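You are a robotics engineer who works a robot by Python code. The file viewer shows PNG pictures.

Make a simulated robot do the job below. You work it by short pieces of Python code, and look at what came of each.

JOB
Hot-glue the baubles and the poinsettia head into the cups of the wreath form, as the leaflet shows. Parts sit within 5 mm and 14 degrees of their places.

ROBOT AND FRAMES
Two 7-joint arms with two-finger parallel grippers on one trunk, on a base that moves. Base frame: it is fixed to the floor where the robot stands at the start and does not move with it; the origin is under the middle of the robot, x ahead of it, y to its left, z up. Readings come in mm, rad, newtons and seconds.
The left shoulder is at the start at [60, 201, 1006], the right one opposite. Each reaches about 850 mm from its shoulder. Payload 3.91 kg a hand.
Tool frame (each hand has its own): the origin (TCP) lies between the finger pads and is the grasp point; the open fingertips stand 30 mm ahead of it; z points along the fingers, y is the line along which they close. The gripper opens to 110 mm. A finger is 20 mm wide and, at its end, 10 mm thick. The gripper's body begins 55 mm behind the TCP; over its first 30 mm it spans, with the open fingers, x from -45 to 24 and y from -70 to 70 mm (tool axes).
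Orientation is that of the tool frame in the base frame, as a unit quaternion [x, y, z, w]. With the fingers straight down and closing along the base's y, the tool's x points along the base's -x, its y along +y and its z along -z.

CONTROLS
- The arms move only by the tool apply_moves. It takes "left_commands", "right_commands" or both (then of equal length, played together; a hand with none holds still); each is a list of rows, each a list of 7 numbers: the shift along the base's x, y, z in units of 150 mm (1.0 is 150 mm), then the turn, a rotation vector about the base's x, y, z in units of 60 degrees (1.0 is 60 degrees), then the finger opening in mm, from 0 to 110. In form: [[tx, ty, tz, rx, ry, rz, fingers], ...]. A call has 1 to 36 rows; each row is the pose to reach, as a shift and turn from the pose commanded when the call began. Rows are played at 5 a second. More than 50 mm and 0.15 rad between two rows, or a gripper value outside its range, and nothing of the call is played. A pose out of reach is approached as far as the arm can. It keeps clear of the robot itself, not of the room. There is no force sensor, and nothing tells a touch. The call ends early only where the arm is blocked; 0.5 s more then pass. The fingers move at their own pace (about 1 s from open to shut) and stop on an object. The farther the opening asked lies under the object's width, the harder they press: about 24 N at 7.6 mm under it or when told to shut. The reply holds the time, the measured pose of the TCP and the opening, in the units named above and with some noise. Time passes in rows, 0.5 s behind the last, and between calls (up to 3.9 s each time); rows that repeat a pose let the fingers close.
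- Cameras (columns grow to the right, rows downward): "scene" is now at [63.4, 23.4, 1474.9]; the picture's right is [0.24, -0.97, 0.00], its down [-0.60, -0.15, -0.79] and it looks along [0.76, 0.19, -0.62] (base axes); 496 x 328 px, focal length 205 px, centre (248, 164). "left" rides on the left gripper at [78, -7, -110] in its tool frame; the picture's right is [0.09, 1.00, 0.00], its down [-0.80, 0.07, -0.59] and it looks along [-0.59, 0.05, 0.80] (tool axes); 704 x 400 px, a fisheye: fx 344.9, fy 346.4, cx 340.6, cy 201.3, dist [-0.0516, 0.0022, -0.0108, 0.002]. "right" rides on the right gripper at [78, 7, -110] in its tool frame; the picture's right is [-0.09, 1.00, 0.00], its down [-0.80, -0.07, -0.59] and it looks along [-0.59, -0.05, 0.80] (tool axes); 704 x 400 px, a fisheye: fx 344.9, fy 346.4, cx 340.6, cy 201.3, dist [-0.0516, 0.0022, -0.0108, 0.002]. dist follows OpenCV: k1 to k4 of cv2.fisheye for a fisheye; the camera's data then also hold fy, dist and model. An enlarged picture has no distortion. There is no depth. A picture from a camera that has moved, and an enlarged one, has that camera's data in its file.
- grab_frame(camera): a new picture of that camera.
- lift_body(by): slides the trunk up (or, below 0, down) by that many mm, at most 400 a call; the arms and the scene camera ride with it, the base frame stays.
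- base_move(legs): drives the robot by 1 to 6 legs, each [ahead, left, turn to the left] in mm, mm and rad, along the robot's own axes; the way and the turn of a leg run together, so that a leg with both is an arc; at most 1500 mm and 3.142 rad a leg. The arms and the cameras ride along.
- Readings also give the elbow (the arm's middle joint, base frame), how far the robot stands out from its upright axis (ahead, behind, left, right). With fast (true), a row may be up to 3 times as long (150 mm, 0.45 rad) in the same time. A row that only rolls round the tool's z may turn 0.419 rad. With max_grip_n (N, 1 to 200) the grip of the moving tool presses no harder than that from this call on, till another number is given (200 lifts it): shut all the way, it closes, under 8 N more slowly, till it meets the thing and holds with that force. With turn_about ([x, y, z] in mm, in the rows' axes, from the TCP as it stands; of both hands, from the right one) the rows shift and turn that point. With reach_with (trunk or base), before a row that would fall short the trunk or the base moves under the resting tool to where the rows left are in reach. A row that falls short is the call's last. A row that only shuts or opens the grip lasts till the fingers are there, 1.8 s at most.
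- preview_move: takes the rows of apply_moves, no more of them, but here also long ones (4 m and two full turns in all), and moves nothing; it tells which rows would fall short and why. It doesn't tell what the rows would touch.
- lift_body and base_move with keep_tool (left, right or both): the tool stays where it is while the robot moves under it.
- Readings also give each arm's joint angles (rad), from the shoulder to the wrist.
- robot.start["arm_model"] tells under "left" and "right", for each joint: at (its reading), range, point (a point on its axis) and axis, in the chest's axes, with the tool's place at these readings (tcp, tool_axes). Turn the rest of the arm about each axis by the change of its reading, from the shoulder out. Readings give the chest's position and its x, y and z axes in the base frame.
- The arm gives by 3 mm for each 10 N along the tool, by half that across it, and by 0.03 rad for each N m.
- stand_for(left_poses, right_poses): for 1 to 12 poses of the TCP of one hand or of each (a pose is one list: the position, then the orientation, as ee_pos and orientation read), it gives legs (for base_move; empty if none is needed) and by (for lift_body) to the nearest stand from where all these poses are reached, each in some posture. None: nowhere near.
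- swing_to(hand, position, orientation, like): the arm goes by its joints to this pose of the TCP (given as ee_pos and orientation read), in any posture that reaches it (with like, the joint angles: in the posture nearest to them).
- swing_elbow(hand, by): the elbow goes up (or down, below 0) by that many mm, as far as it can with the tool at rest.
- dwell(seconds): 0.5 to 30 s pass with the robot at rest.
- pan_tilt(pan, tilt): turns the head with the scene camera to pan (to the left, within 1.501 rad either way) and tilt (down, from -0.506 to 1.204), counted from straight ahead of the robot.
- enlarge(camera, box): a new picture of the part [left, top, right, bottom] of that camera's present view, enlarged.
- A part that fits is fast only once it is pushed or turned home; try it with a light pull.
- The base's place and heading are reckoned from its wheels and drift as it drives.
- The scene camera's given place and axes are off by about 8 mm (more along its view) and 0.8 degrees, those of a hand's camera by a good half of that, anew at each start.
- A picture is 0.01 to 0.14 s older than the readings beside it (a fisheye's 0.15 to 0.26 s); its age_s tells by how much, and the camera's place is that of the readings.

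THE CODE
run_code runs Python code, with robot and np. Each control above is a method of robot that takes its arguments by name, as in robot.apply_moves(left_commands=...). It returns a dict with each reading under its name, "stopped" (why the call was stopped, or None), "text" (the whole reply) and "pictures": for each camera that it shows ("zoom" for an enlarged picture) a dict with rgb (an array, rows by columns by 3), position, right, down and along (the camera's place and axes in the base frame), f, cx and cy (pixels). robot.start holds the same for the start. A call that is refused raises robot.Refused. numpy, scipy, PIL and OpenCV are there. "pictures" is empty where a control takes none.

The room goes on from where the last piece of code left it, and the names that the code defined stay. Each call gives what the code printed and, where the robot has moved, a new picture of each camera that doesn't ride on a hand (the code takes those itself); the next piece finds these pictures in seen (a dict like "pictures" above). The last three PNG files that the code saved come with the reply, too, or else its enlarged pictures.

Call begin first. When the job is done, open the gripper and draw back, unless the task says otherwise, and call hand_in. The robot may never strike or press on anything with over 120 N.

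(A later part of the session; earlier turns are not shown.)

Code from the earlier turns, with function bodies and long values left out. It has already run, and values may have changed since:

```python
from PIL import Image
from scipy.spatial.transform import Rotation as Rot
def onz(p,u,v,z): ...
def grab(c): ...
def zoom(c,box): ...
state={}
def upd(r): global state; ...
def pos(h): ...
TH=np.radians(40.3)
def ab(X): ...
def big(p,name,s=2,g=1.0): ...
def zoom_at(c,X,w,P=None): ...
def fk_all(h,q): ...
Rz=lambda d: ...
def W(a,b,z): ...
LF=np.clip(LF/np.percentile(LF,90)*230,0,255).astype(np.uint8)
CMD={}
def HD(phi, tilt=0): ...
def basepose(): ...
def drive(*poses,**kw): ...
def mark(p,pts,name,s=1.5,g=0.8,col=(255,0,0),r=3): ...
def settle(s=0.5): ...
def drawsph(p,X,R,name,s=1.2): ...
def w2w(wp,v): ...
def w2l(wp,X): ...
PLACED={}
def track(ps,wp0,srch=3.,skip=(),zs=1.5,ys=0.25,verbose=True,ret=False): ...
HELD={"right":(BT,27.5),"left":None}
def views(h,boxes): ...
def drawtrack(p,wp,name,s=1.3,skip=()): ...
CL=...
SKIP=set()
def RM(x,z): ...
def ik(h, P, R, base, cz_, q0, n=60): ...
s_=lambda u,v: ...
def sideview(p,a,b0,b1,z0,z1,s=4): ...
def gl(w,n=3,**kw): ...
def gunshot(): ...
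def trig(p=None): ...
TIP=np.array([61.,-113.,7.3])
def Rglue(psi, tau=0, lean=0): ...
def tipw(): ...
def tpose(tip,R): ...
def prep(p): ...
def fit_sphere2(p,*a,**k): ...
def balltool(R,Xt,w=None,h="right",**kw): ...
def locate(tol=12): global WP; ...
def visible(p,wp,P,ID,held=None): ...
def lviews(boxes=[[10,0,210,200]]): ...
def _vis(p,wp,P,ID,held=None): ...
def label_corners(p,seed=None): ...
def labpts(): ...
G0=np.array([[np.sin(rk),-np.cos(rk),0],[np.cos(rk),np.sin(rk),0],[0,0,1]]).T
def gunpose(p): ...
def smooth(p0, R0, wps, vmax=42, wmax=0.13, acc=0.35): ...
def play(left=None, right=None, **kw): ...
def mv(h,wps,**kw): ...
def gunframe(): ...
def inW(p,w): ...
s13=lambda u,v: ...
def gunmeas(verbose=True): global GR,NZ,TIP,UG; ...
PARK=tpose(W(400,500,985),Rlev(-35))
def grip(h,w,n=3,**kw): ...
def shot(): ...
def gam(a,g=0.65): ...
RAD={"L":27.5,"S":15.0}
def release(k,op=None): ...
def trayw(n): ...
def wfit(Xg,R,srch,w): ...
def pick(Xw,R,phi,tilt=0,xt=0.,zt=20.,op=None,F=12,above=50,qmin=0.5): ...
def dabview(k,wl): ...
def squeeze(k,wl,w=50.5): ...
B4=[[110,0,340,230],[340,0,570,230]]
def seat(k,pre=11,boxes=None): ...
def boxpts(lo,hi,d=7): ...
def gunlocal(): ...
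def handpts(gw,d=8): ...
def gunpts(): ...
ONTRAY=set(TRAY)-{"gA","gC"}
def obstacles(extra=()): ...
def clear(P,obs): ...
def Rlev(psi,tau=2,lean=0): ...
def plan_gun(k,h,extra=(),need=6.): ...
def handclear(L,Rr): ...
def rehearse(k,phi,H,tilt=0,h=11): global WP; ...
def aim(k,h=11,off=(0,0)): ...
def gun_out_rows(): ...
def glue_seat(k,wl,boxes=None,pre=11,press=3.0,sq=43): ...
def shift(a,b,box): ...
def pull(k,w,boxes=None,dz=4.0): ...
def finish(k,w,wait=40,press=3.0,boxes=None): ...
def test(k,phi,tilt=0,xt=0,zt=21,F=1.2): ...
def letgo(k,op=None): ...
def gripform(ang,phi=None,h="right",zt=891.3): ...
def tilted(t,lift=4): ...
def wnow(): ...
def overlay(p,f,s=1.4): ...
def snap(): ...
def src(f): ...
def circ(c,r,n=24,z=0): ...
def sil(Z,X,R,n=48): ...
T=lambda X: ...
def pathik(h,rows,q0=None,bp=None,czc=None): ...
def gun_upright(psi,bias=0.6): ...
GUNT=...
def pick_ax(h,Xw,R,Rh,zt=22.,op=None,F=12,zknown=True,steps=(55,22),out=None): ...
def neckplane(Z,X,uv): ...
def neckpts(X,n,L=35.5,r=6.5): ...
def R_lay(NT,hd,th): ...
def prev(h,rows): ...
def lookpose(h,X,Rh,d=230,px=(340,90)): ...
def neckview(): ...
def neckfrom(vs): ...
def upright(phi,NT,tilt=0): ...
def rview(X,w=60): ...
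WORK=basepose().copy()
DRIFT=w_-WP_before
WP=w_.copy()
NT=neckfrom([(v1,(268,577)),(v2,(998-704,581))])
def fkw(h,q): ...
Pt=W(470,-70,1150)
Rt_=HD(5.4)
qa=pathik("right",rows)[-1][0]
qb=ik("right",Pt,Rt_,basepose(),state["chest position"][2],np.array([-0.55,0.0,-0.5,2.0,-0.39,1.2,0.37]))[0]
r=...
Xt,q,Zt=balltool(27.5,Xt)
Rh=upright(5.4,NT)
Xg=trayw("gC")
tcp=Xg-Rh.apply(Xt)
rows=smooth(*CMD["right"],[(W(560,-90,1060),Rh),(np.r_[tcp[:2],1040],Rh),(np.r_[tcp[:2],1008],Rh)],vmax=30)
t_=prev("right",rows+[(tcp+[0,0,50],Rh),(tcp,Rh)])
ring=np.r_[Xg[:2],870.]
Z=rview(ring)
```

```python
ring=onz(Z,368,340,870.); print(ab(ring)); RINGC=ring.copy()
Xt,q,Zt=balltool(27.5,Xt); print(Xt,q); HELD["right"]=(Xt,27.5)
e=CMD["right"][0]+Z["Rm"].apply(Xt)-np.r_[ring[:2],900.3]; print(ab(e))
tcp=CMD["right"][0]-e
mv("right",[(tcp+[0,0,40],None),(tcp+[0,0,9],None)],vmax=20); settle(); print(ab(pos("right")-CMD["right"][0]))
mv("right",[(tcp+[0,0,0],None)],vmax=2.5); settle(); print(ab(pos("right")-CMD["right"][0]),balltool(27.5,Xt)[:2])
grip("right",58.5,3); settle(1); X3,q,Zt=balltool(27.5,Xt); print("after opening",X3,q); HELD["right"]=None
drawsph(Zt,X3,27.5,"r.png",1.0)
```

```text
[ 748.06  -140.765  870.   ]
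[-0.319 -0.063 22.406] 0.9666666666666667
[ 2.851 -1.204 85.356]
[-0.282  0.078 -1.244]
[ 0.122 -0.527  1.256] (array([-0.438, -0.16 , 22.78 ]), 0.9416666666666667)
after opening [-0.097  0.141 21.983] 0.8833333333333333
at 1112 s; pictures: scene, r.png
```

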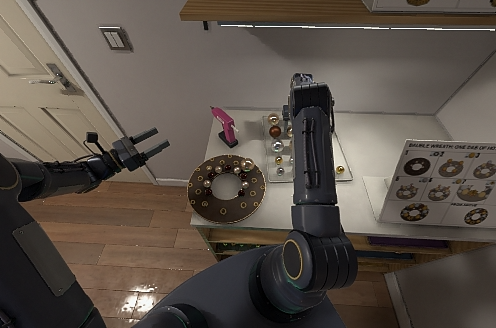

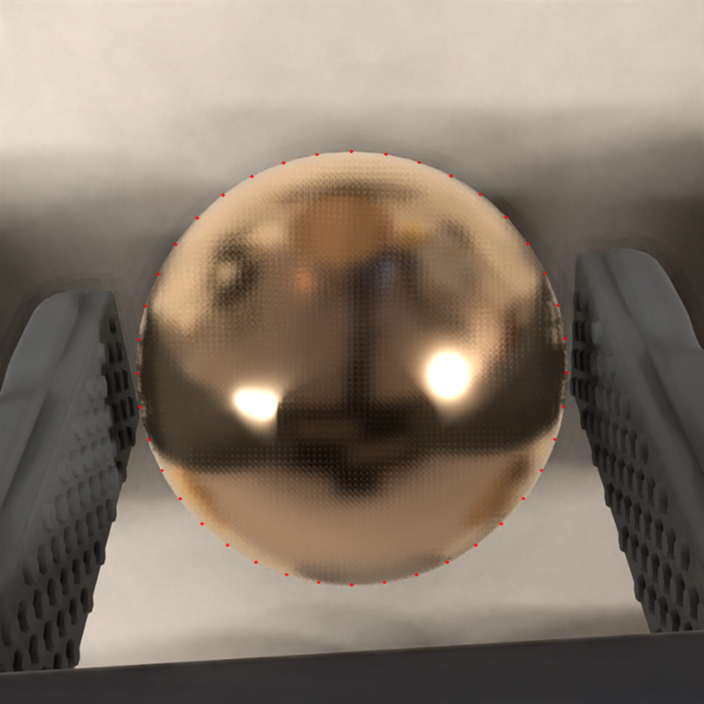

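```python
grip("right",66,2); settle(0.5); print(balltool(27.5,X3)[:2])
c=CMD["right"][0]; mv("right",[(c+[0,0,35],None)],vmax=14); mv("right",[(np.r_[c[:2],1030],None),(W(560,-140,1050),HD(5.4))]); ONTRAY.add("gC")
Rg=Rlev(-45,0,-90); print((Rg*GUNT["pose"][1].inv()).as_rotvec()*57.3)
TT=np.array([82.6,-103.7,8.5]); tipW=GUNT["tip"]+W(DRIFT[0],DRIFT[1],0); tcp=tipW-Rg.apply(TT); print(ab(tcp))
zg=Rg.apply([0,0,1.])
rows=smooth(*CMD["left"],[(tcp-zg*130+[0,0,70],Rg),(tcp-zg*70+[0,0,5],Rg),(tcp-zg*55,Rg)],vmax=25); print(prev("left",rows+[(tcp,Rg)]))
play(left=[(p,r,84) for p,r in rows]); settle(); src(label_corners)
p=gunmeas(); big(p,"l.png",1,0.7); print(state["left_joint angles"])
```

```text
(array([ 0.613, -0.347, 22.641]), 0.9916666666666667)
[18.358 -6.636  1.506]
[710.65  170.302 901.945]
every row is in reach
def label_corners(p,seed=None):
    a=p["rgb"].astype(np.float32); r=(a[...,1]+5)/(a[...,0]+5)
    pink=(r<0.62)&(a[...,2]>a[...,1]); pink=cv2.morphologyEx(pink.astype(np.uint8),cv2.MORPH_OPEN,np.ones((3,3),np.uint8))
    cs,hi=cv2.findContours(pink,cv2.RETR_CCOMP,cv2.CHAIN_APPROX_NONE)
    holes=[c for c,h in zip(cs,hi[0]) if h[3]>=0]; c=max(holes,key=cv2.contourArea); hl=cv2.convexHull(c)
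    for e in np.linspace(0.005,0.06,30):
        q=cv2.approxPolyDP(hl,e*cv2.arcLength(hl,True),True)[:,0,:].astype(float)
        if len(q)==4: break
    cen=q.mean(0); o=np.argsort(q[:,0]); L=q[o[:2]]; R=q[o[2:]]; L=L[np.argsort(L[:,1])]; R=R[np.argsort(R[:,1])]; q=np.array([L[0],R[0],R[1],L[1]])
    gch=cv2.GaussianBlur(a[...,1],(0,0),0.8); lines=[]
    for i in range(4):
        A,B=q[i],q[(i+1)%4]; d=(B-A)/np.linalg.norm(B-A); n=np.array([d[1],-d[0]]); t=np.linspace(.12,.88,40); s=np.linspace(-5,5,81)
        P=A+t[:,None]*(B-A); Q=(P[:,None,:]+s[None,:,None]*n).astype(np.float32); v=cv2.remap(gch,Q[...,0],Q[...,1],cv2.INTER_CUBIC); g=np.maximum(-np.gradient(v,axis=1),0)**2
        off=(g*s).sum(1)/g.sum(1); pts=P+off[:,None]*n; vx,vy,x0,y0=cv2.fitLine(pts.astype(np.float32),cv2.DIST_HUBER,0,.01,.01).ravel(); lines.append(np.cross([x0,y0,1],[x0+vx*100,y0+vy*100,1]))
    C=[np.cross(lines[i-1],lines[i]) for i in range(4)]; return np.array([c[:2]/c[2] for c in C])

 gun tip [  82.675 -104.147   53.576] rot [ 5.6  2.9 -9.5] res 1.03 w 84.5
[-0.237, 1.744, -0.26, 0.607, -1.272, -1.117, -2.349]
at 1122 s; pictures: scene, l.png
```

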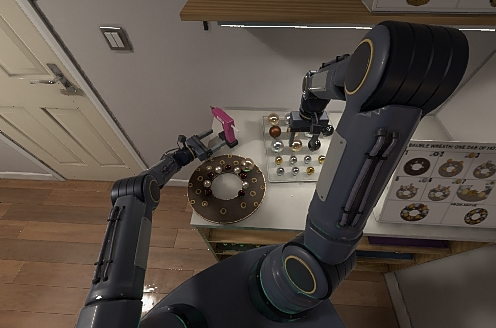

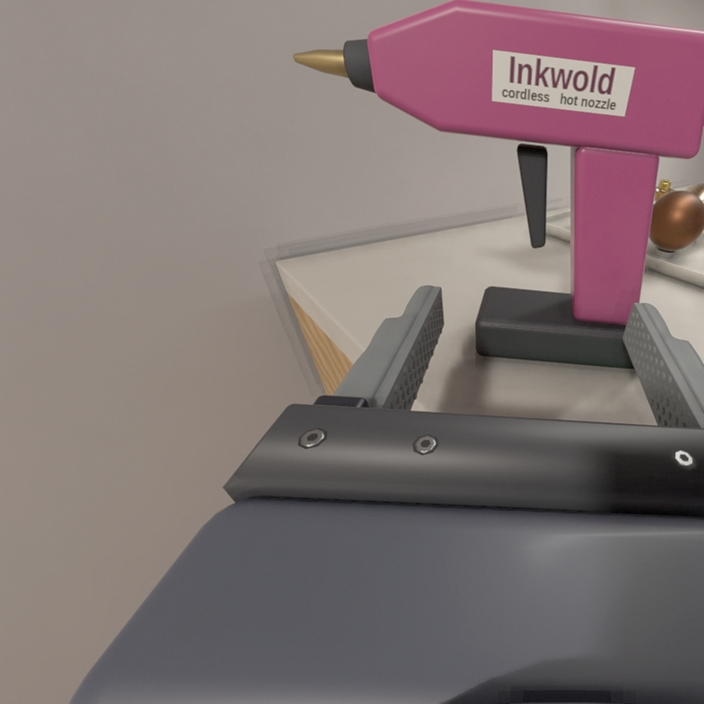

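```python
print("lag",ab(pos("left")-CMD["left"][0]),ab(pos("left")))
psn=grab("scene"); z=zoom_at("scene",pos("left")-zg*60,84,psn); big(z,"s.png",1.7,0.7)
mv("left",[(CMD["left"][0]+[0,0,45],None)],vmax=15); settle()
WP_before=WP.copy(); ps=locate(); print(WP-WP_before)
drawtrack(ps[0],WP,"r.png")
```

```text
lag [-0.168  1.543  0.455] [671.592 210.736 902.4  ]
track [464.495 126.079 870.964   1.632] n 695/761 rms 1.23
[-1.164 -2.907  0.664 -0.065]
at 1126 s; pictures: scene, s.png, r.png
```

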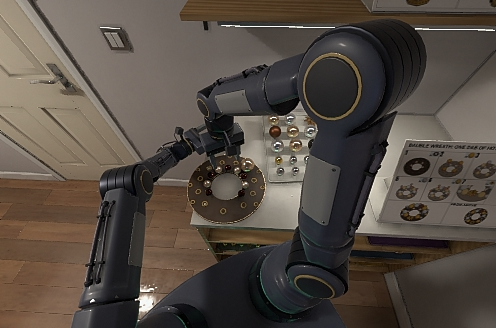

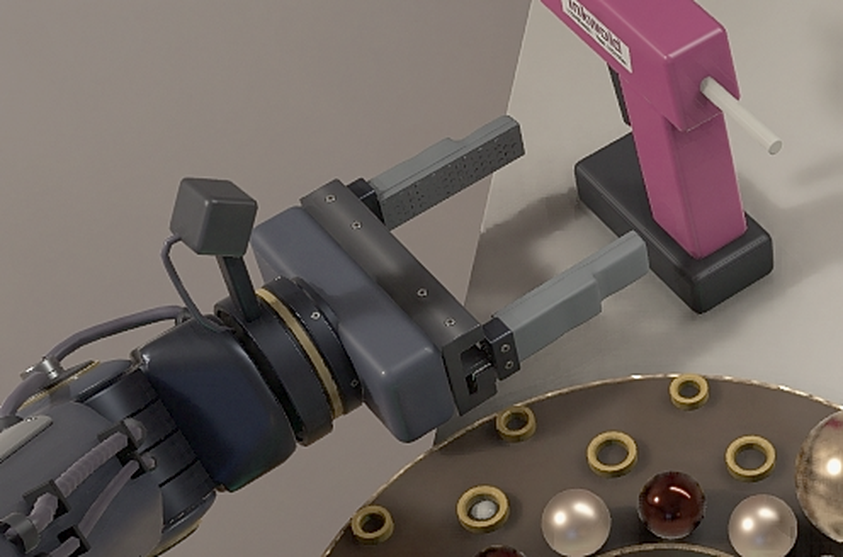

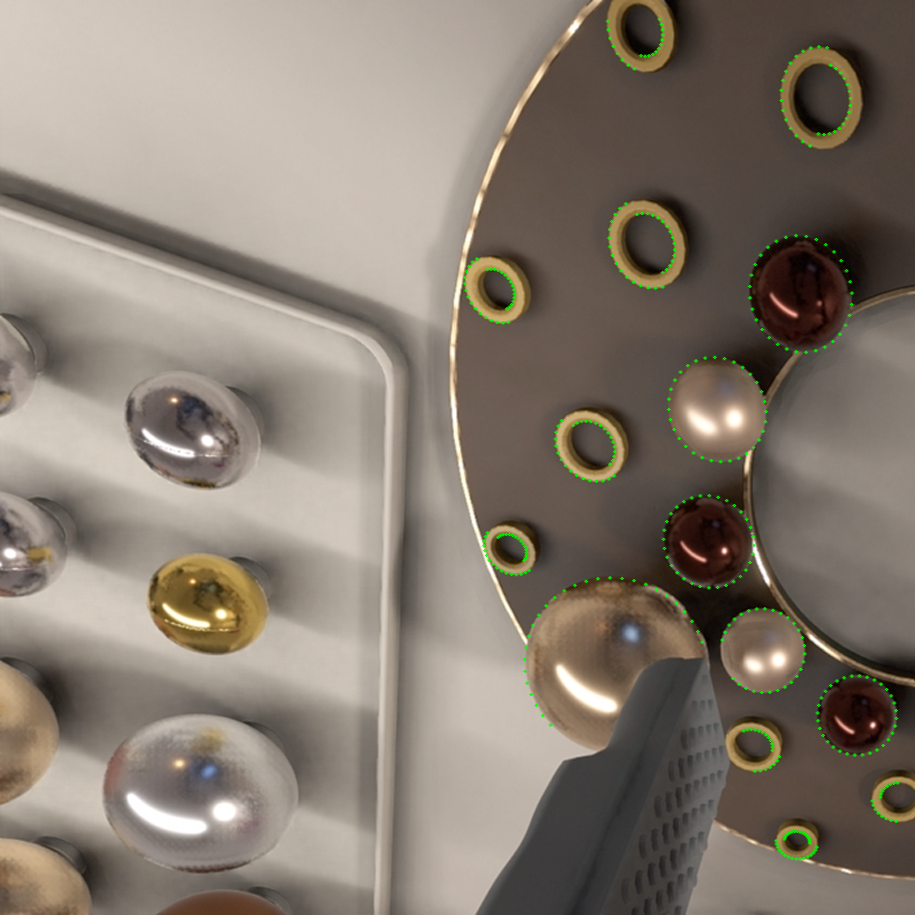

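```python
mv("right",[(W(500,-100,1060),HD(5.4))])
def gunworld(hd): 
    n=W(np.cos(np.radians(hd)),np.sin(np.radians(hd)),0); u=np.array([0,0,1.]); return np.c_[n,u,np.cross(n,u)]
Rg=Rot.from_matrix(gunworld(46)@(Rot.from_euler("z",9.3,degrees=True).as_matrix()@G0).T); print((Rg*GUNT["pose"][1].inv()).as_rotvec()*57.3)
tcp=tipW-Rg.apply(TT); zg=Rg.apply([0,0,1.]); print(ab(tcp),"released at",ab(GUNT["pose"][0])); assert 936<tcp[2]<948
mv("left",[(tcp-zg*55,Rg)],vmax=15,wmax=0.06); settle(); p=gunmeas()
e=Rg.apply(TIP-TT-[0,0,55]); print("err",ab(e))
big(p,"l.png",1,0.7)
```

```text
[-0.297 -4.764  3.309]
[697.189 153.759 939.771] released at [690.    160.    938.272]
 gun tip [  84.185 -105.783   53.498] rot [ 5.5 -3.8 10.3] res 0.56 w 84.5
err [-5.47   8.734  0.829]
at 1130 s; pictures: scene, l.png
```

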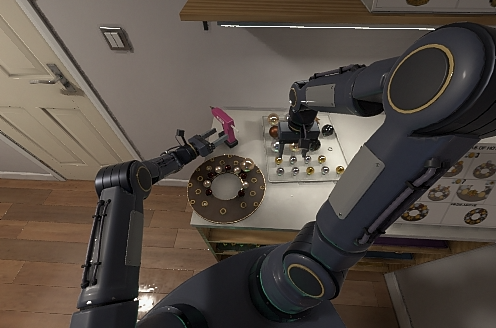

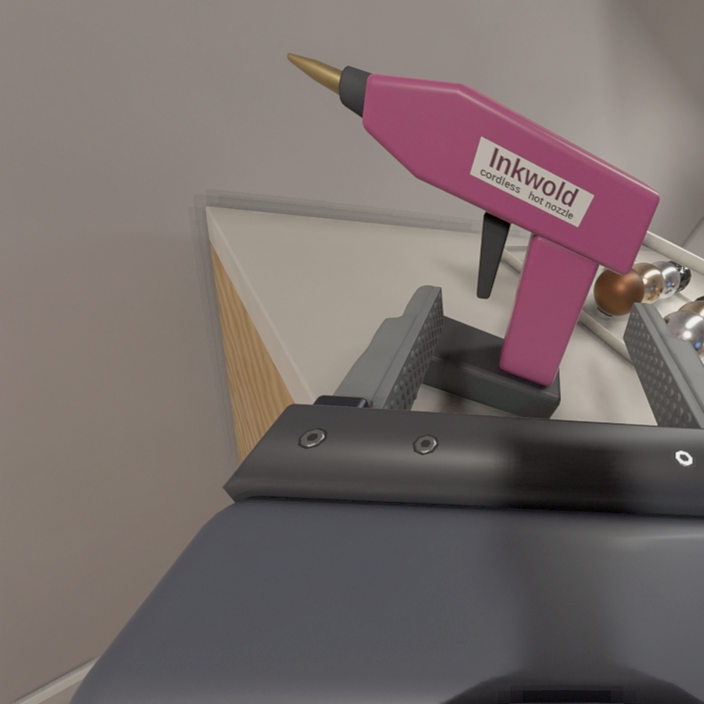

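```python
Grel=Rot.from_rotvec(np.radians([3.1,1.8,9.8])).as_matrix()@G0; Hc=Grel.T@(-np.array([85.6,-103.7,10.3])); print(Hc); Hc[2]=0
print("midplane at release",np.array([85.6,-103.7,10.3])+Grel@Hc)
hc=lambda:TIP+GR@Hc
print(hc()); grip("left",72,2)
for zt in (38,8,8):
    e=hc()-[-2.5,0,zt]; d=Rg.apply(e); assert np.linalg.norm(e[:2])<5,e
    mv("left",[(CMD["left"][0]+d,Rg)],vmax=8); settle(); p=gunmeas(); print(hc(),ab(CMD["left"][0]))
psn=grab("scene"); z=zoom_at("scene",pos("left"),70,psn); big(z,"s.png",1.7,0.7); big(p,"l.png",1,0.7)
```

```text
[-125.296  -46.263  -18.651]
midplane at release [ 0.669 -0.954 18.615]
[-1.97  -3.87  59.023]
 gun tip [  83.521 -101.602   36.325] rot [ 3.7 -3.2 10.3] res 0.63 w 72.4
[-2.57   0.477 39.06 ] [675.412 180.12  939.025]
 gun tip [  83.399 -101.362   10.246] rot [ 1.4 -3.1 10.2] res 0.83 w 72.4
[-2.331  1.048  8.913] [697.426 158.203 939.112]
 gun tip [  82.746 -102.052    9.436] rot [ 1.2 -3.3 10.2] res 0.81 w 72.4
[-2.943  0.38   7.331] [697.431 156.894 939.61 ]
at 1136 s; pictures: scene, s.png, l.png
```

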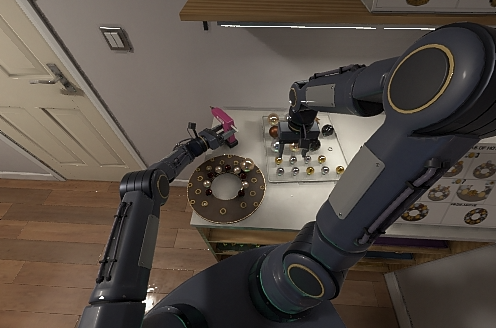

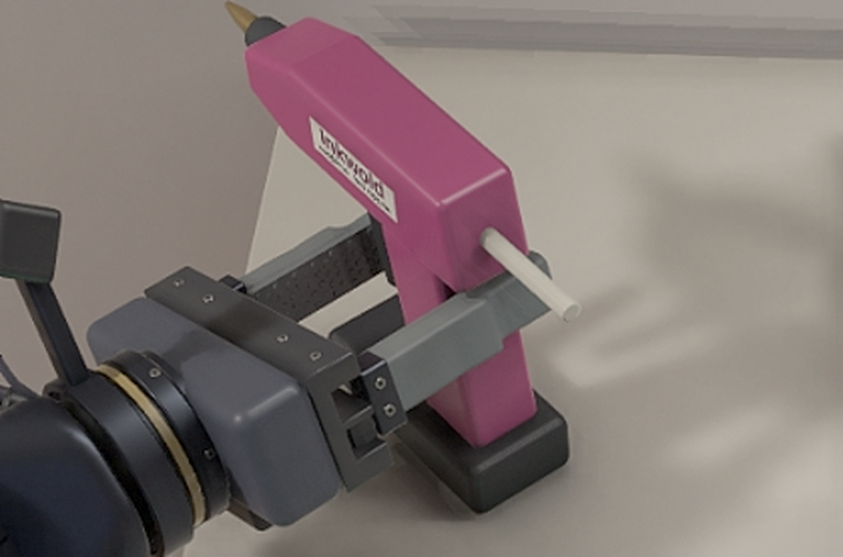

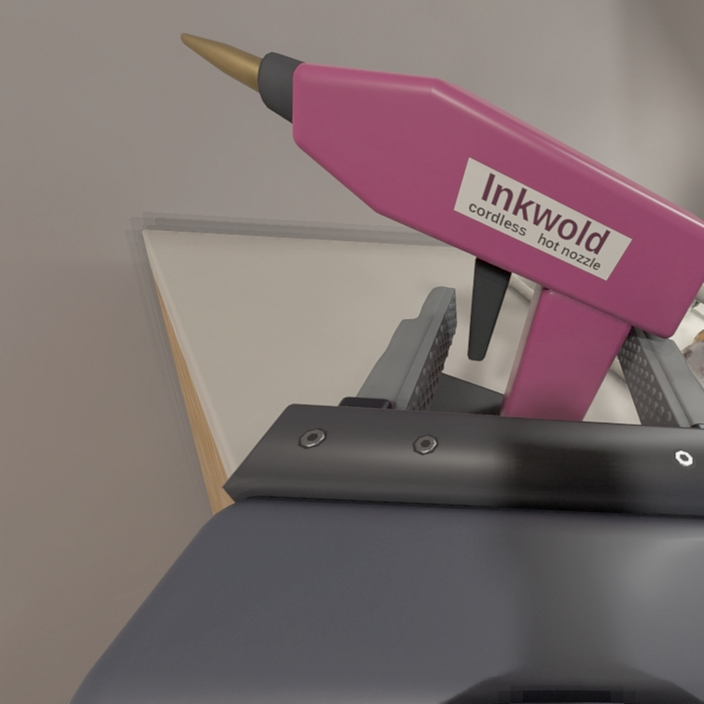

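```python
for g_ in (64,60.6,57.4,54.2):
    grip("left",g_,2); settle(0.5); p=gunmeas(); print("   ",hc())
z2=zoom("left",[250,150,460,290]); big(z2,"l.png",1.2,0.6)
```

```text
gun tip [  83.146 -102.47     9.571] rot [ 1.1 -3.1 10.2] res 0.86 w 64.0
    [-2.558 -0.052  7.45 ]
 gun tip [  82.94  -104.036    8.833] rot [ 1.5 -3.3  9.8] res 0.83 w 60.8
    [-2.136 -1.083  7.397]
 gun tip [  83.172 -105.011    7.78 ] rot [ 2.  -3.3  9.8] res 0.84 w 58.7
    [-1.939 -2.079  7.161]
 gun tip [  83.434 -105.986    7.414] rot [ 2.1 -3.2  9.8] res 0.84 w 56.3
    [-1.676 -3.052  7.302]
at 1141 s; pictures: scene, l.png
```

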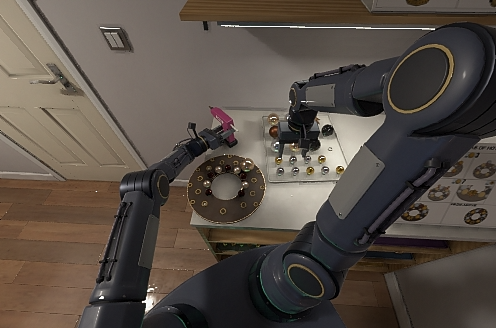

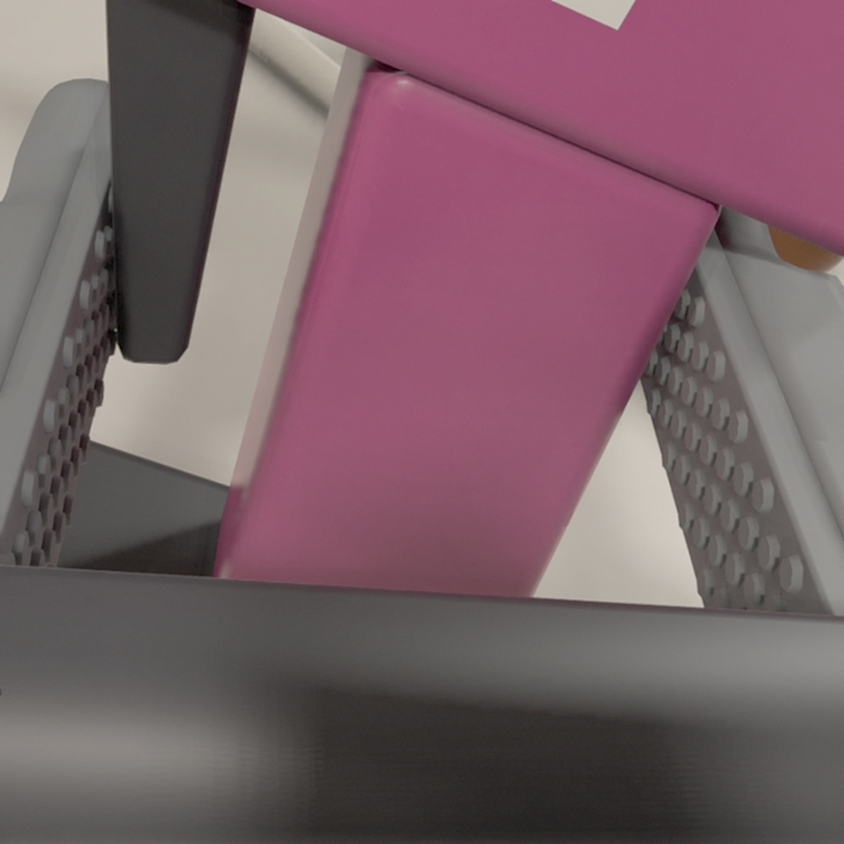

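```python
tip0=tipw().copy(); c=CMD["left"][0]
mv("left",[(c+[0,0,6],None)],vmax=2.5); settle(); gunmeas(); mv("left",[(np.r_[c[:2],1000],None)],vmax=14,acc=0.25)
mv("left",[(W(690,165,1010),Rlev(-45))],wmax=0.06,acc=0.2); settle(); gunmeas(); print(hc())
mv("left",[(W(560,330,1040),Rlev(-45)),PARK],vmax=30,wmax=0.05,acc=0.2); settle(); gunmeas(); print(hc(),state["left_joint angles"])
GLOG=[(state["time_s"],hc().round(1))]
psn=grab("scene"); z=zoom_at("scene",np.r_[tip0[:2],860],84,psn); mark(z,[np.r_[tip0[:2],860]],"s.png",1.7,0.9,r=12)
```

```text
gun tip [  83.624 -105.937    7.029] rot [ 2.2 -2.9  9.9] res 0.84 w 56.0
 gun tip [  84.133 -105.696    5.973] rot [ 2.4 -2.3 10.2] res 0.78 w 55.7
[-1.717 -3.388  7.446]
 gun tip [  85.24  -104.957    4.88 ] rot [ 2.4 -1.4 10.8] res 0.81 w 55.6
[-1.614 -3.524  7.56 ] [0.119, 0.674, -0.417, 1.81, -1.63, -1.491, -1.014]
at 1157 s; pictures: scene, s.png
```

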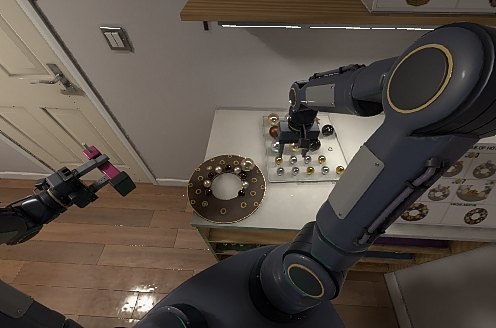

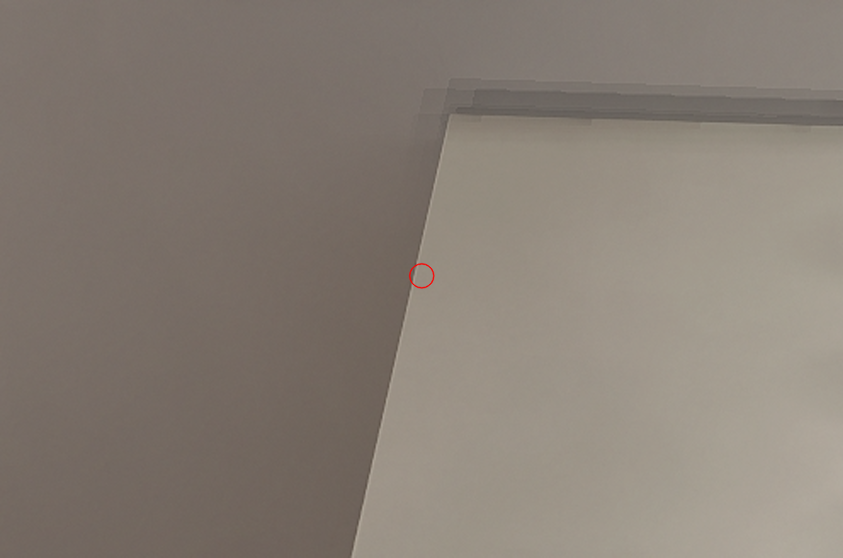

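```python
WP[2]=870.3
a=pick(trayw("gA"),27.5,5.4,zt=21); ONTRAY.discard("gA"); Image.fromarray(a).save("r.png")
rehearse("L0",49.5,33.2)
p,wl=aim("L0",h=9,off=(-1.2,-0.5)); print(hc())
drawtrack(p,wl,"l.png")
```

```text
hover [ 663.118 -148.907  900.422] [ 663.167 -148.905  900.3  ] 0.96
 at [ 663.596 -149.031  900.167] [-0.325 -0.12   0.001] 0.94
 held [-0.202 -0.062 21.442] 0.99 54.8 54.8
 in hand [-0.13  -0.079 21.274] 0.97
  part-cup [ -0.278  -1.785 117.809] wp [464.744 127.821 870.917   1.693] n 384 frac 0.90 rms 1.10
 gun plan (-40, 0, 0, np.float64(10.9))
 gun tip [  85.748 -104.711    5.441] rot [ 2.1 -1.3 11. ] res 0.78 w 55.6
 tip-cup [-2.445 -0.817 37.495] wl [465.822 128.773 869.767   1.501] 315 0.83 1.68
 tip-cup [0.258 0.835 8.882] wl [465.593 127.801 869.907   1.446] 260 0.74 1.75
[-1.561 -3.661  7.778]
at 1179 s; pictures: scene, r.png, l.png
```

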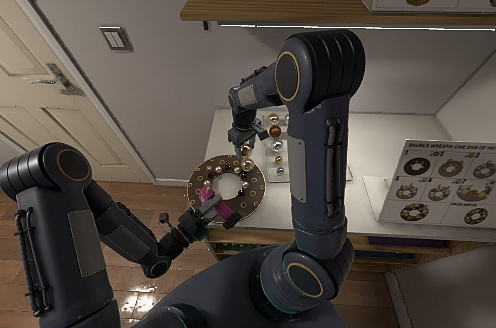

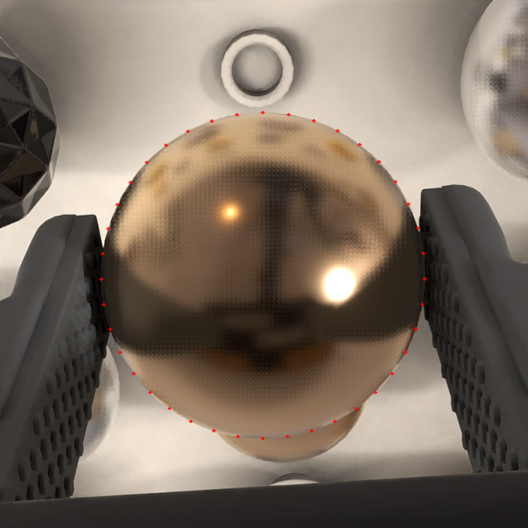

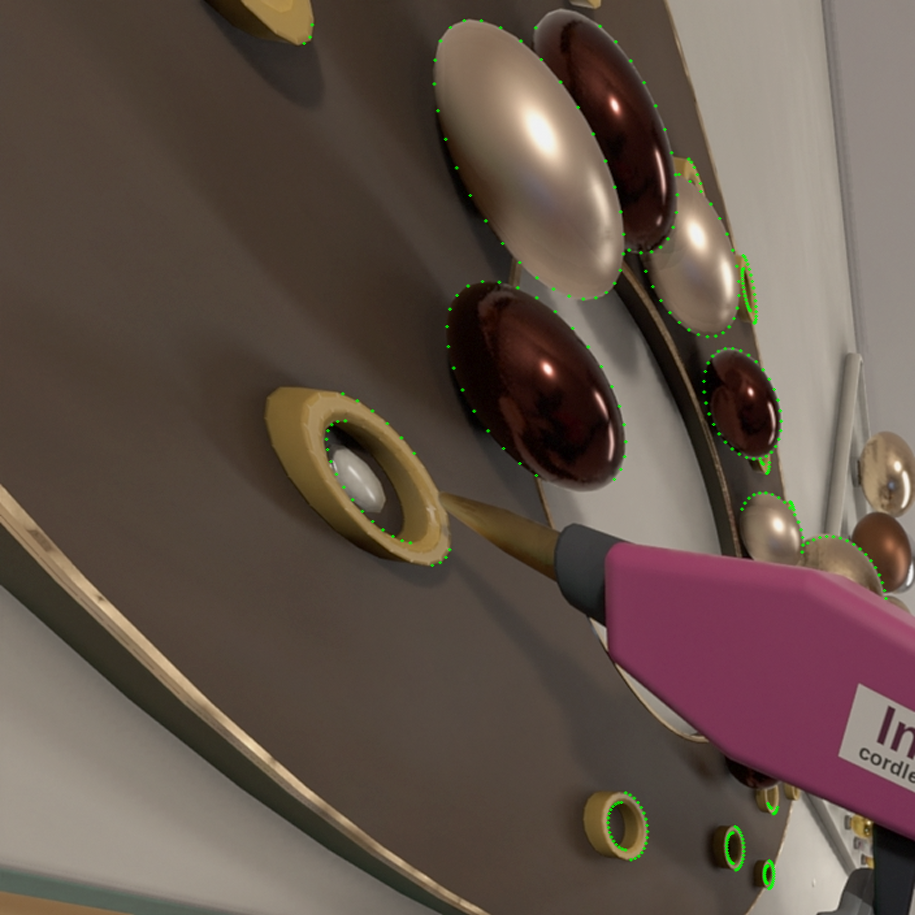

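```python
e,w=glue_seat("L0",wl,press=1.0,sq=47); a=release("L0"); Image.fromarray(a).save("r.png"); TSEAT={"L0":state["time_s"]}
gunmeas(); print(hc()); GLOG.append((state["time_s"],hc().round(1)))
```

```text
rows 11 11 hand clearance 41
  part-cup [ 0.209  1.244 44.112] wp [464.638 126.659 871.005   1.768] n 156 frac 0.92 rms 0.93
LAG right [-0.858 -1.446  6.121]
  part-cup [-0.259  0.414 33.489] wp [464.929 126.364 869.716   1.742] n 117 frac 0.91 rms 1.12
 squeeze w 51.3 1.0 s; seated 4.8 s after its end lag [-1.566  1.121  1.221] gun w 55.6
track [464.394 127.151 871.195   1.7  ] n 463/504 rms 1.08
 placed L0 free [-0.732  0.617 32.582] at seat z [-0.882  0.467 33.2  ] 0.76
 gun tip [  85.392 -104.823    3.253] rot [ 2.7  0.1 10.6] res 0.82 w 55.6
[-1.038 -3.133  8.561]
at 1190 s; pictures: scene, dab.png, r.png
```

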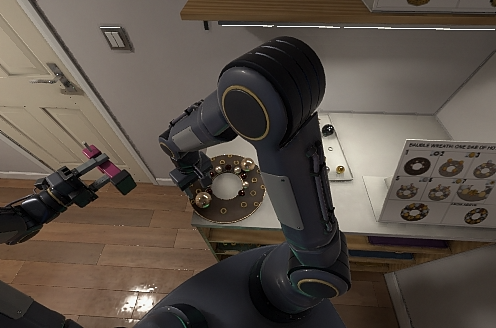

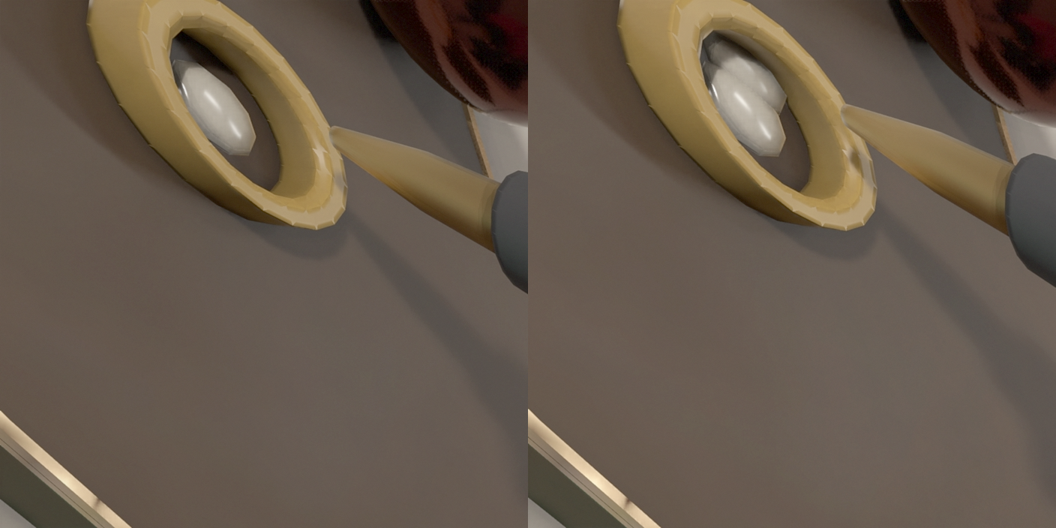

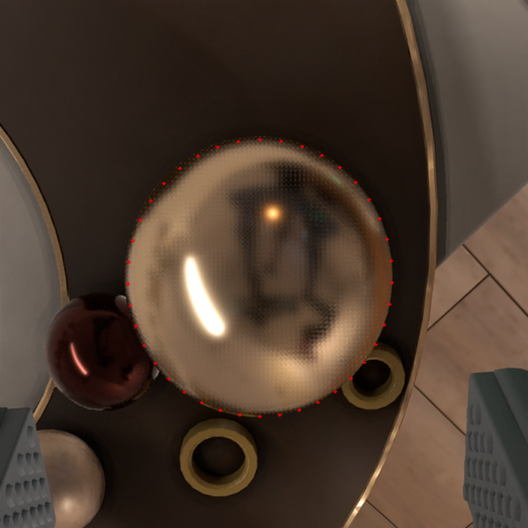

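```python
for i in range(3): settle(30)
WP[:]=np.r_[464.6,127.0,870.3,1.7]
print(test("L0",49.5))
```

```text
55.5
 pull: hand rose 3.5 over form, part slid 0.1 in pads (fit [-0.5  0.   0.9], q 0.87 0.86) lag -0.0
False
at 1300 s; pictures: scene, pull.png
```

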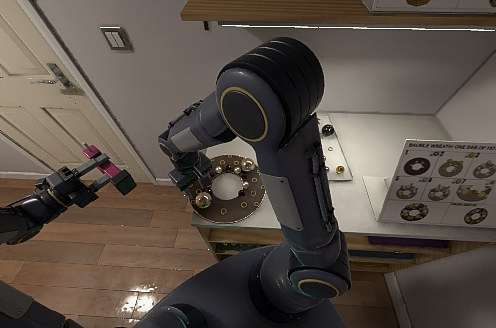

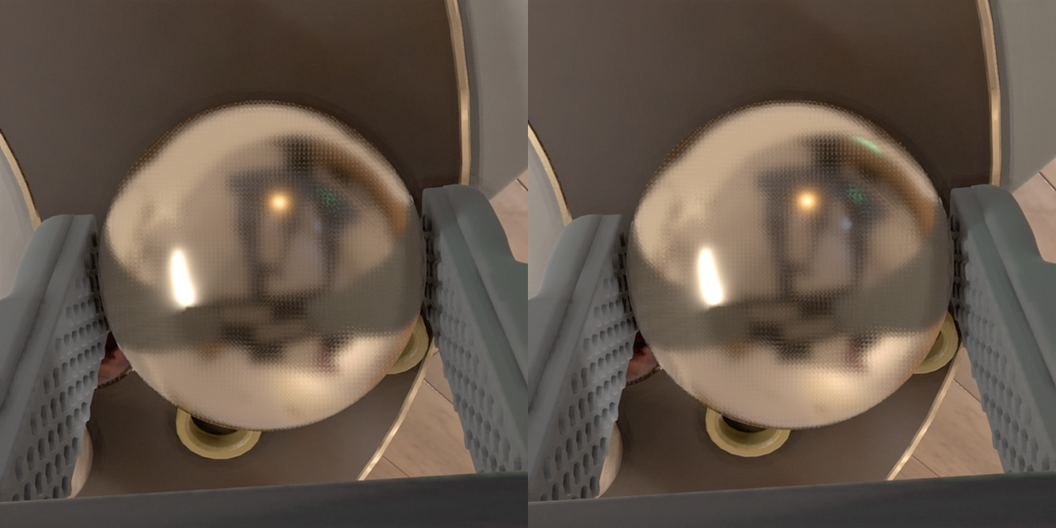

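```python
import os; print([f for f in os.listdir(".") if "leaf" in f.lower()]); print(LF.shape)
Image.fromarray(LF).save("s.png")
```

```text
['leaflet_flat.jpg']
(1188, 1680, 3)
at 1300 s; pictures: s.png
```

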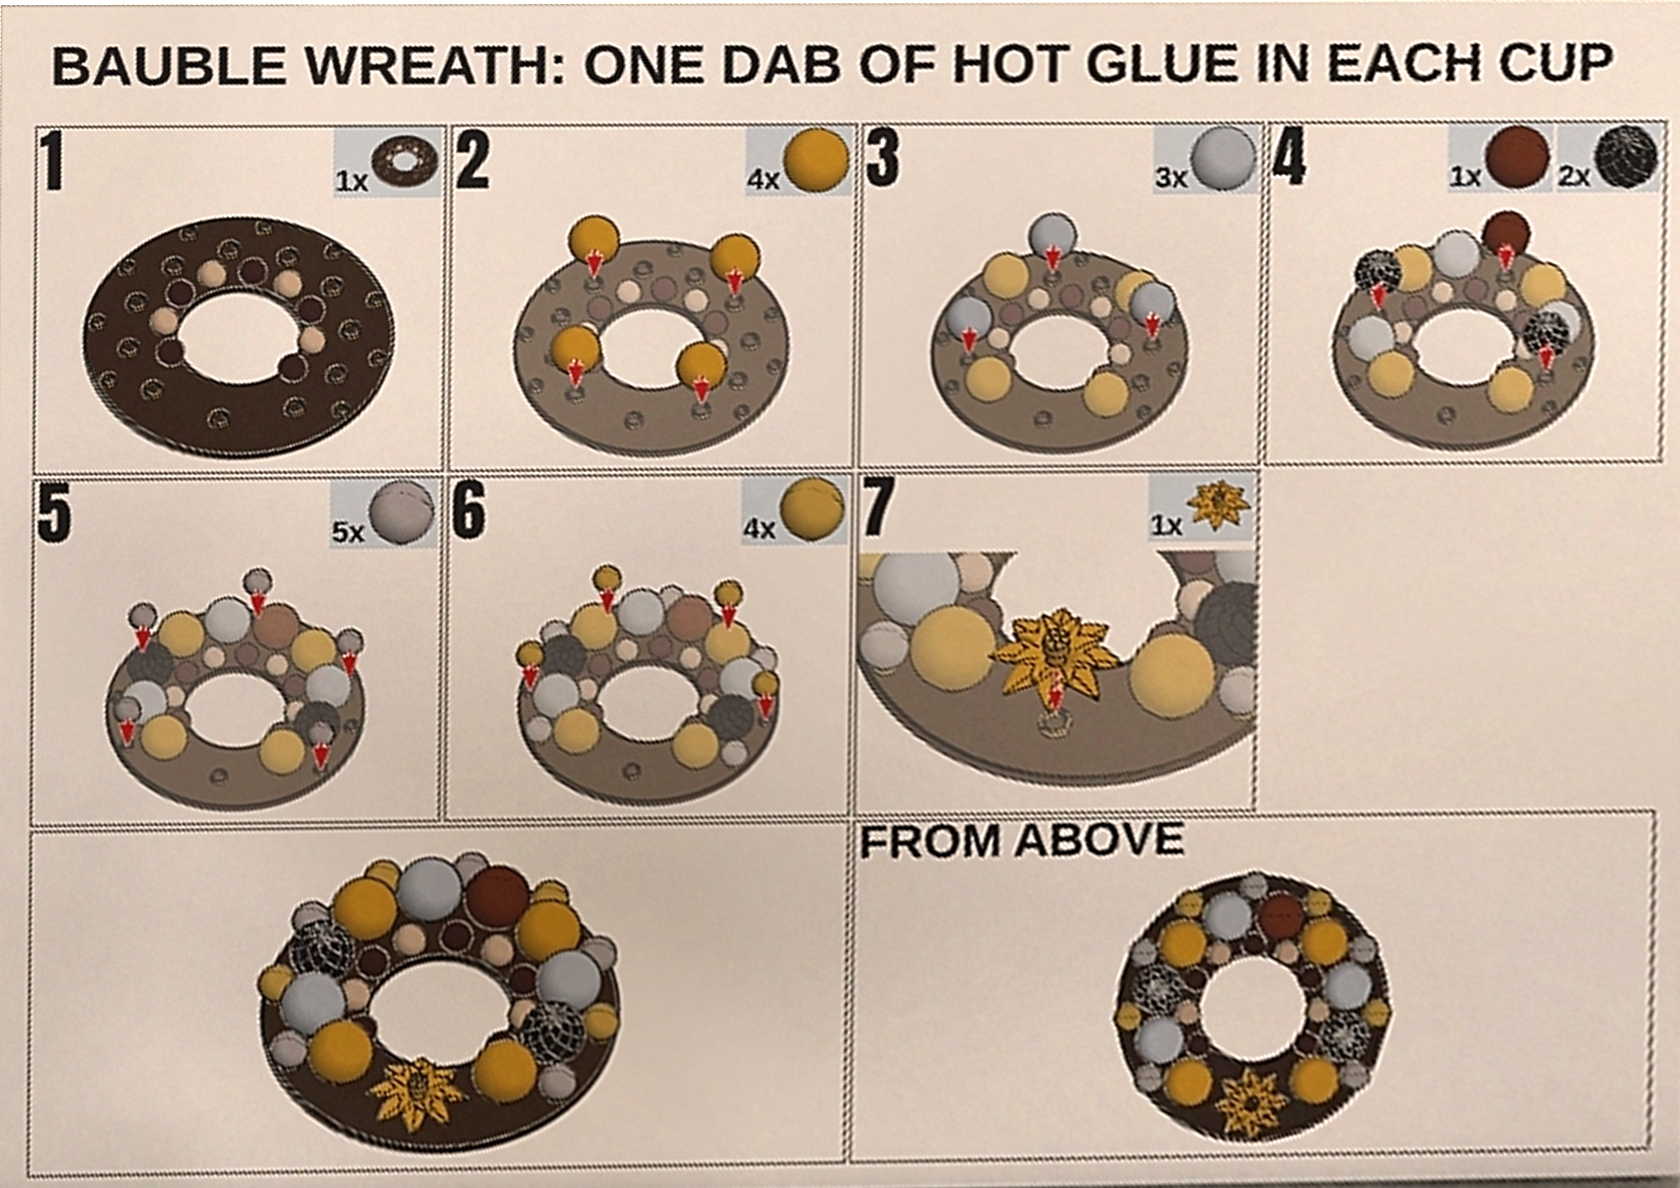

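```python
def test2(k,phi,tilt=0,xt=0,zt=21,F=1.2,dz=3.0,op=None,boxes=None):
    boxes=boxes or B4; R=RAD[k[0]]; op=op or 2*R+7; Rh=HD(phi,tilt); want=np.array([xt,0,zt]); HELD["right"]=None; keep=PLACED[k]; PLACED[k]=(keep[0],-R); Xw=w2w(WP,keep[0])
    top=Xw-Rh.apply(want); rows=smooth(*CMD["right"],[(np.r_[CMD["right"][0][:2],max(1010,CMD["right"][0][2])],None),(np.r_[top[:2],1010],Rh),(top+[0,0,45],None)])
    play(right=[(p,r,op) for p,r in rows]); settle()
    for d_ in (12,0):
        w=track(views("right",boxes),WP,srch=3,verbose=False,skip=SKIP); top=w2w(w,keep[0])-Rh.apply(want); mv("right",[(top+[0,0,d_],None)],vmax=15); settle()
    for it in range(4):
        X,q,Z=balltool(R,want); print("  centring",X.round(2),round(q,2))
        if abs(X[1]+0.07)<0.25: break
        mv("right",[(CMD["right"][0]+Rh.apply([0,X[1]+0.07,0]),None)]); settle()
    HELD["right"]=(X,R)
    def st(tag,w0):
        ps=views("right",boxes); b=max([track(ps,w0-[0,0,z,0],srch=1.5,zs=3,verbose=False,ret=True,skip=SKIP) for z in (0,1.5)],key=lambda r:r[3]); w=b[0]; Xb,q,Z=balltool(R,HELD["right"][0])
        l=w2l(w,CMD["right"][0]+ps[0]["Rm"].apply(Xb))-CL[k]; print("  %-8s ball in tool %s  ball-cup %s  tcp above form %.2f  form %s n %d w %.1f"%(tag,Xb.round(2),l.round(2),CMD["right"][0][2]-w[2],w.round(2),b[3],state["right_grip_width"])); return w,Z
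    w,Z0=st("open",w)
    grip("right",2*R-10,5,max_grip_n=F); settle(1.5); w,Z1=st("closed",w); c=CMD["right"][0].copy(); Zs=[Z0,Z1]
    for z in np.atleast_1d(dz):
        mv("right",[(c+[0,0,z],None)],vmax=1); settle(1); w,Z2=st("up %.1f"%z,w)
    Zs.append(Z2); Image.fromarray(np.hstack([gam(Z["rgb"]) for Z in Zs])).resize((1500,500)).save("pull.png")
    PLACED[k]=keep; return c,w,st
c6,w6,st6=test2("L6",43.5,dz=[1.5,3.0])
```

```text
centring [-0.68  0.   21.55] 0.92
  open     ball in tool [-0.69  0.02 21.68]  ball-cup [ 0.58  0.61 32.88]  tcp above form 54.56  form [463.76 126.57 871.07   1.82] n 169 w 61.7
  closed   ball in tool [ 0.18 -0.11 20.4 ]  ball-cup [-0.12  0.09 33.8 ]  tcp above form 54.20  form [463.82 126.48 871.44   1.82] n 170 w 55.3
  up 1.5   ball in tool [ 0.18 -0.15 20.61]  ball-cup [-0.28  0.23 34.49]  tcp above form 55.10  form [463.89 126.13 872.04   1.9 ] n 173 w 55.4
  up 3.0   ball in tool [ 0.21 -0.09 20.68]  ball-cup [-0.38  0.25 34.56]  tcp above form 55.23  form [463.91 126.2  873.4    1.89] n 171 w 55.6
at 1314 s; pictures: scene, pull.png
```

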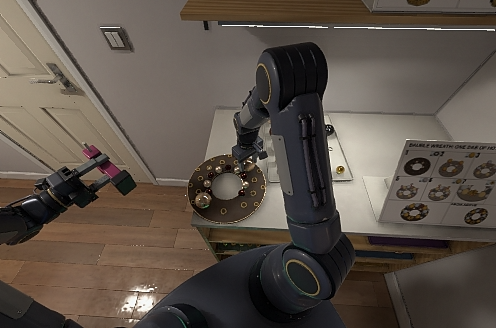

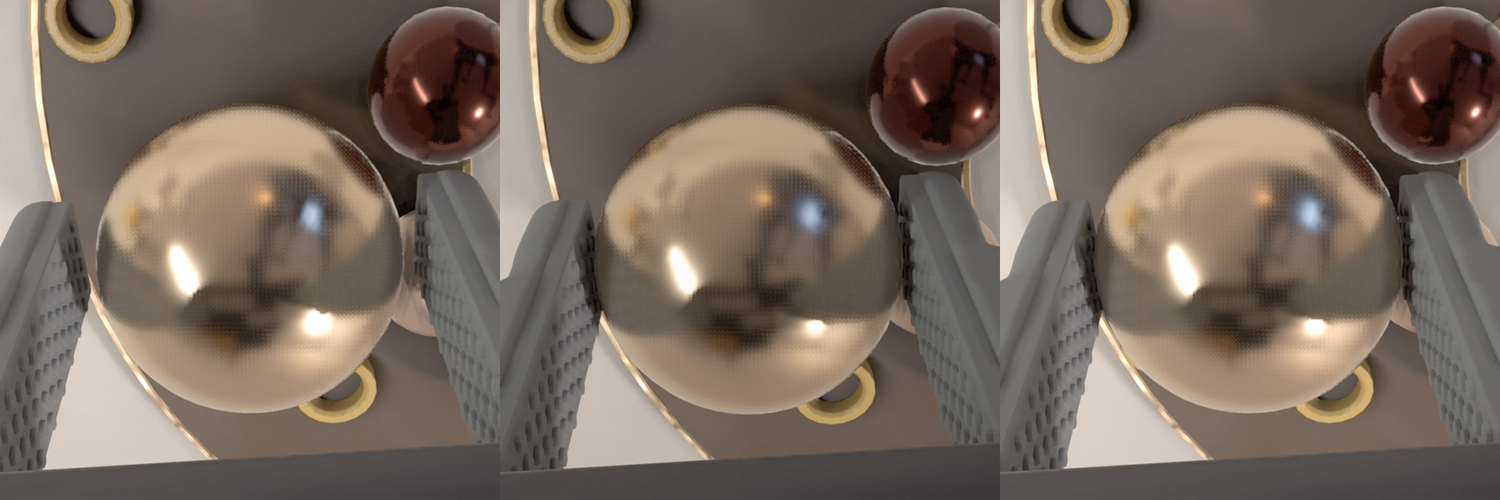

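```python
def untest(k,c,op=None):
    R=RAD[k[0]]; mv("right",[(c,None)],vmax=1); settle(0.5); grip("right",op or 2*R+7,3,max_grip_n=12); HELD["right"]=None; mv("right",[(c+[0,0,35],None)],vmax=14); mv("right",[(np.r_[c[:2],1010],None)])
untest("L6",c6); settle(10)
c6,w6,st6=test2("L6",43.5,dz=[3.0]); untest("L6",c6)
```

```text
centring [-0.09 -0.7  21.71] 0.92
  centring [-0.41 -0.63 22.12] 0.95
  centring [ 0.02  0.19 22.5 ] 0.95
  centring [-0.    0.18 22.46] 0.95
  open     ball in tool [-0.07  0.2  22.63]  ball-cup [ 0.63  0.68 32.74]  tcp above form 55.37  form [463.16 125.99 870.82   1.92] n 181 w 62.3
  closed   ball in tool [ 0.23 -0.12 21.35]  ball-cup [-0.11  0.1  33.85]  tcp above form 55.20  form [463.92 126.2  870.99   1.93] n 178 w 55.6
  up 3.0   ball in tool [ 0.24 -0.1  21.5 ]  ball-cup [-0.24  0.16 34.41]  tcp above form 55.91  form [463.93 126.05 873.28   1.99] n 178 w 55.6
at 1349 s; pictures: scene, pull.png
```

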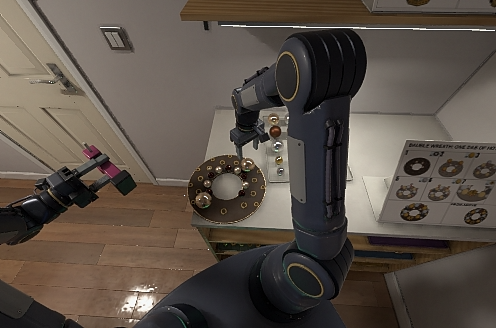

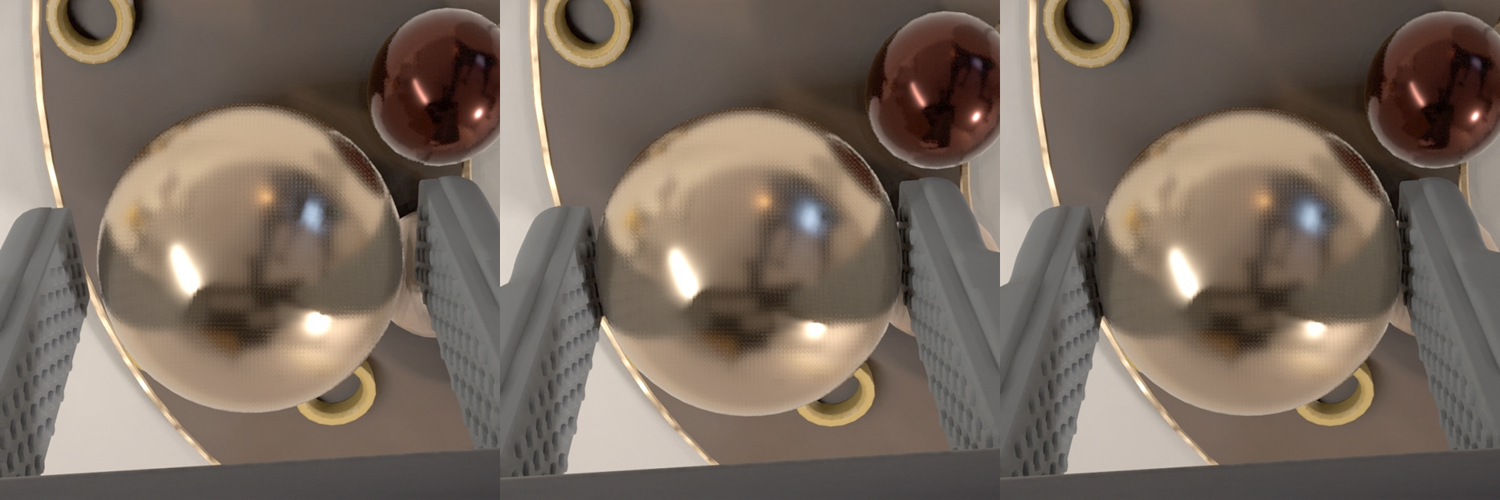

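```python
c0,w0,st0=test2("L0",49.5,dz=[1.5,3.0]); untest("L0",c0)
for t in (8,10,12,14,16):
    Rh=HD(5.4,t); tcp=trayw("gD")-Rh.apply([0,0,22])
    print(t,prev("right",smooth(*CMD["right"],[(np.r_[tcp[:2],1010],Rh),(tcp,None)],vmax=100,wmax=0.3,acc=1))[:150])
```

```text
centring [ 0.72 -0.48 19.82] 0.88
  centring [ 0.55  0.55 20.16] 0.88
  centring [ 0.56  0.52 20.14] 0.93
  centring [ 0.77 -1.02 19.9 ] 0.85
  open     ball in tool [ 0.59  0.01 20.27]  ball-cup [-1.3  -0.56 34.12]  tcp above form 54.39  form [464.65 125.78 870.44   1.81] n 123 w 61.6
  closed   ball in tool [ 0.75 -0.06 19.56]  ball-cup [-0.99 -0.45 34.37]  tcp above form 53.93  form [464.34 125.46 870.9    1.85] n 116 w 55.3
  up 1.5   ball in tool [ 0.17 -0.04 20.12]  ball-cup [-0.42 -0.74 35.32]  tcp above form 55.43  form [464.01 125.97 870.9    1.74] n 122 w 55.3
  up 3.0   ball in tool [ 0.78 -0.05 19.57]  ball-cup [-1.31 -1.22 37.31]  tcp above form 56.88  form [464.61 126.19 870.95   1.83] n 126 w 55.3
8 every row is in reach
10 every row is in reach
12 every row is in reach
14 every row is in reach
16 every row is in reach
at 1372 s; pictures: scene, pull.png
```

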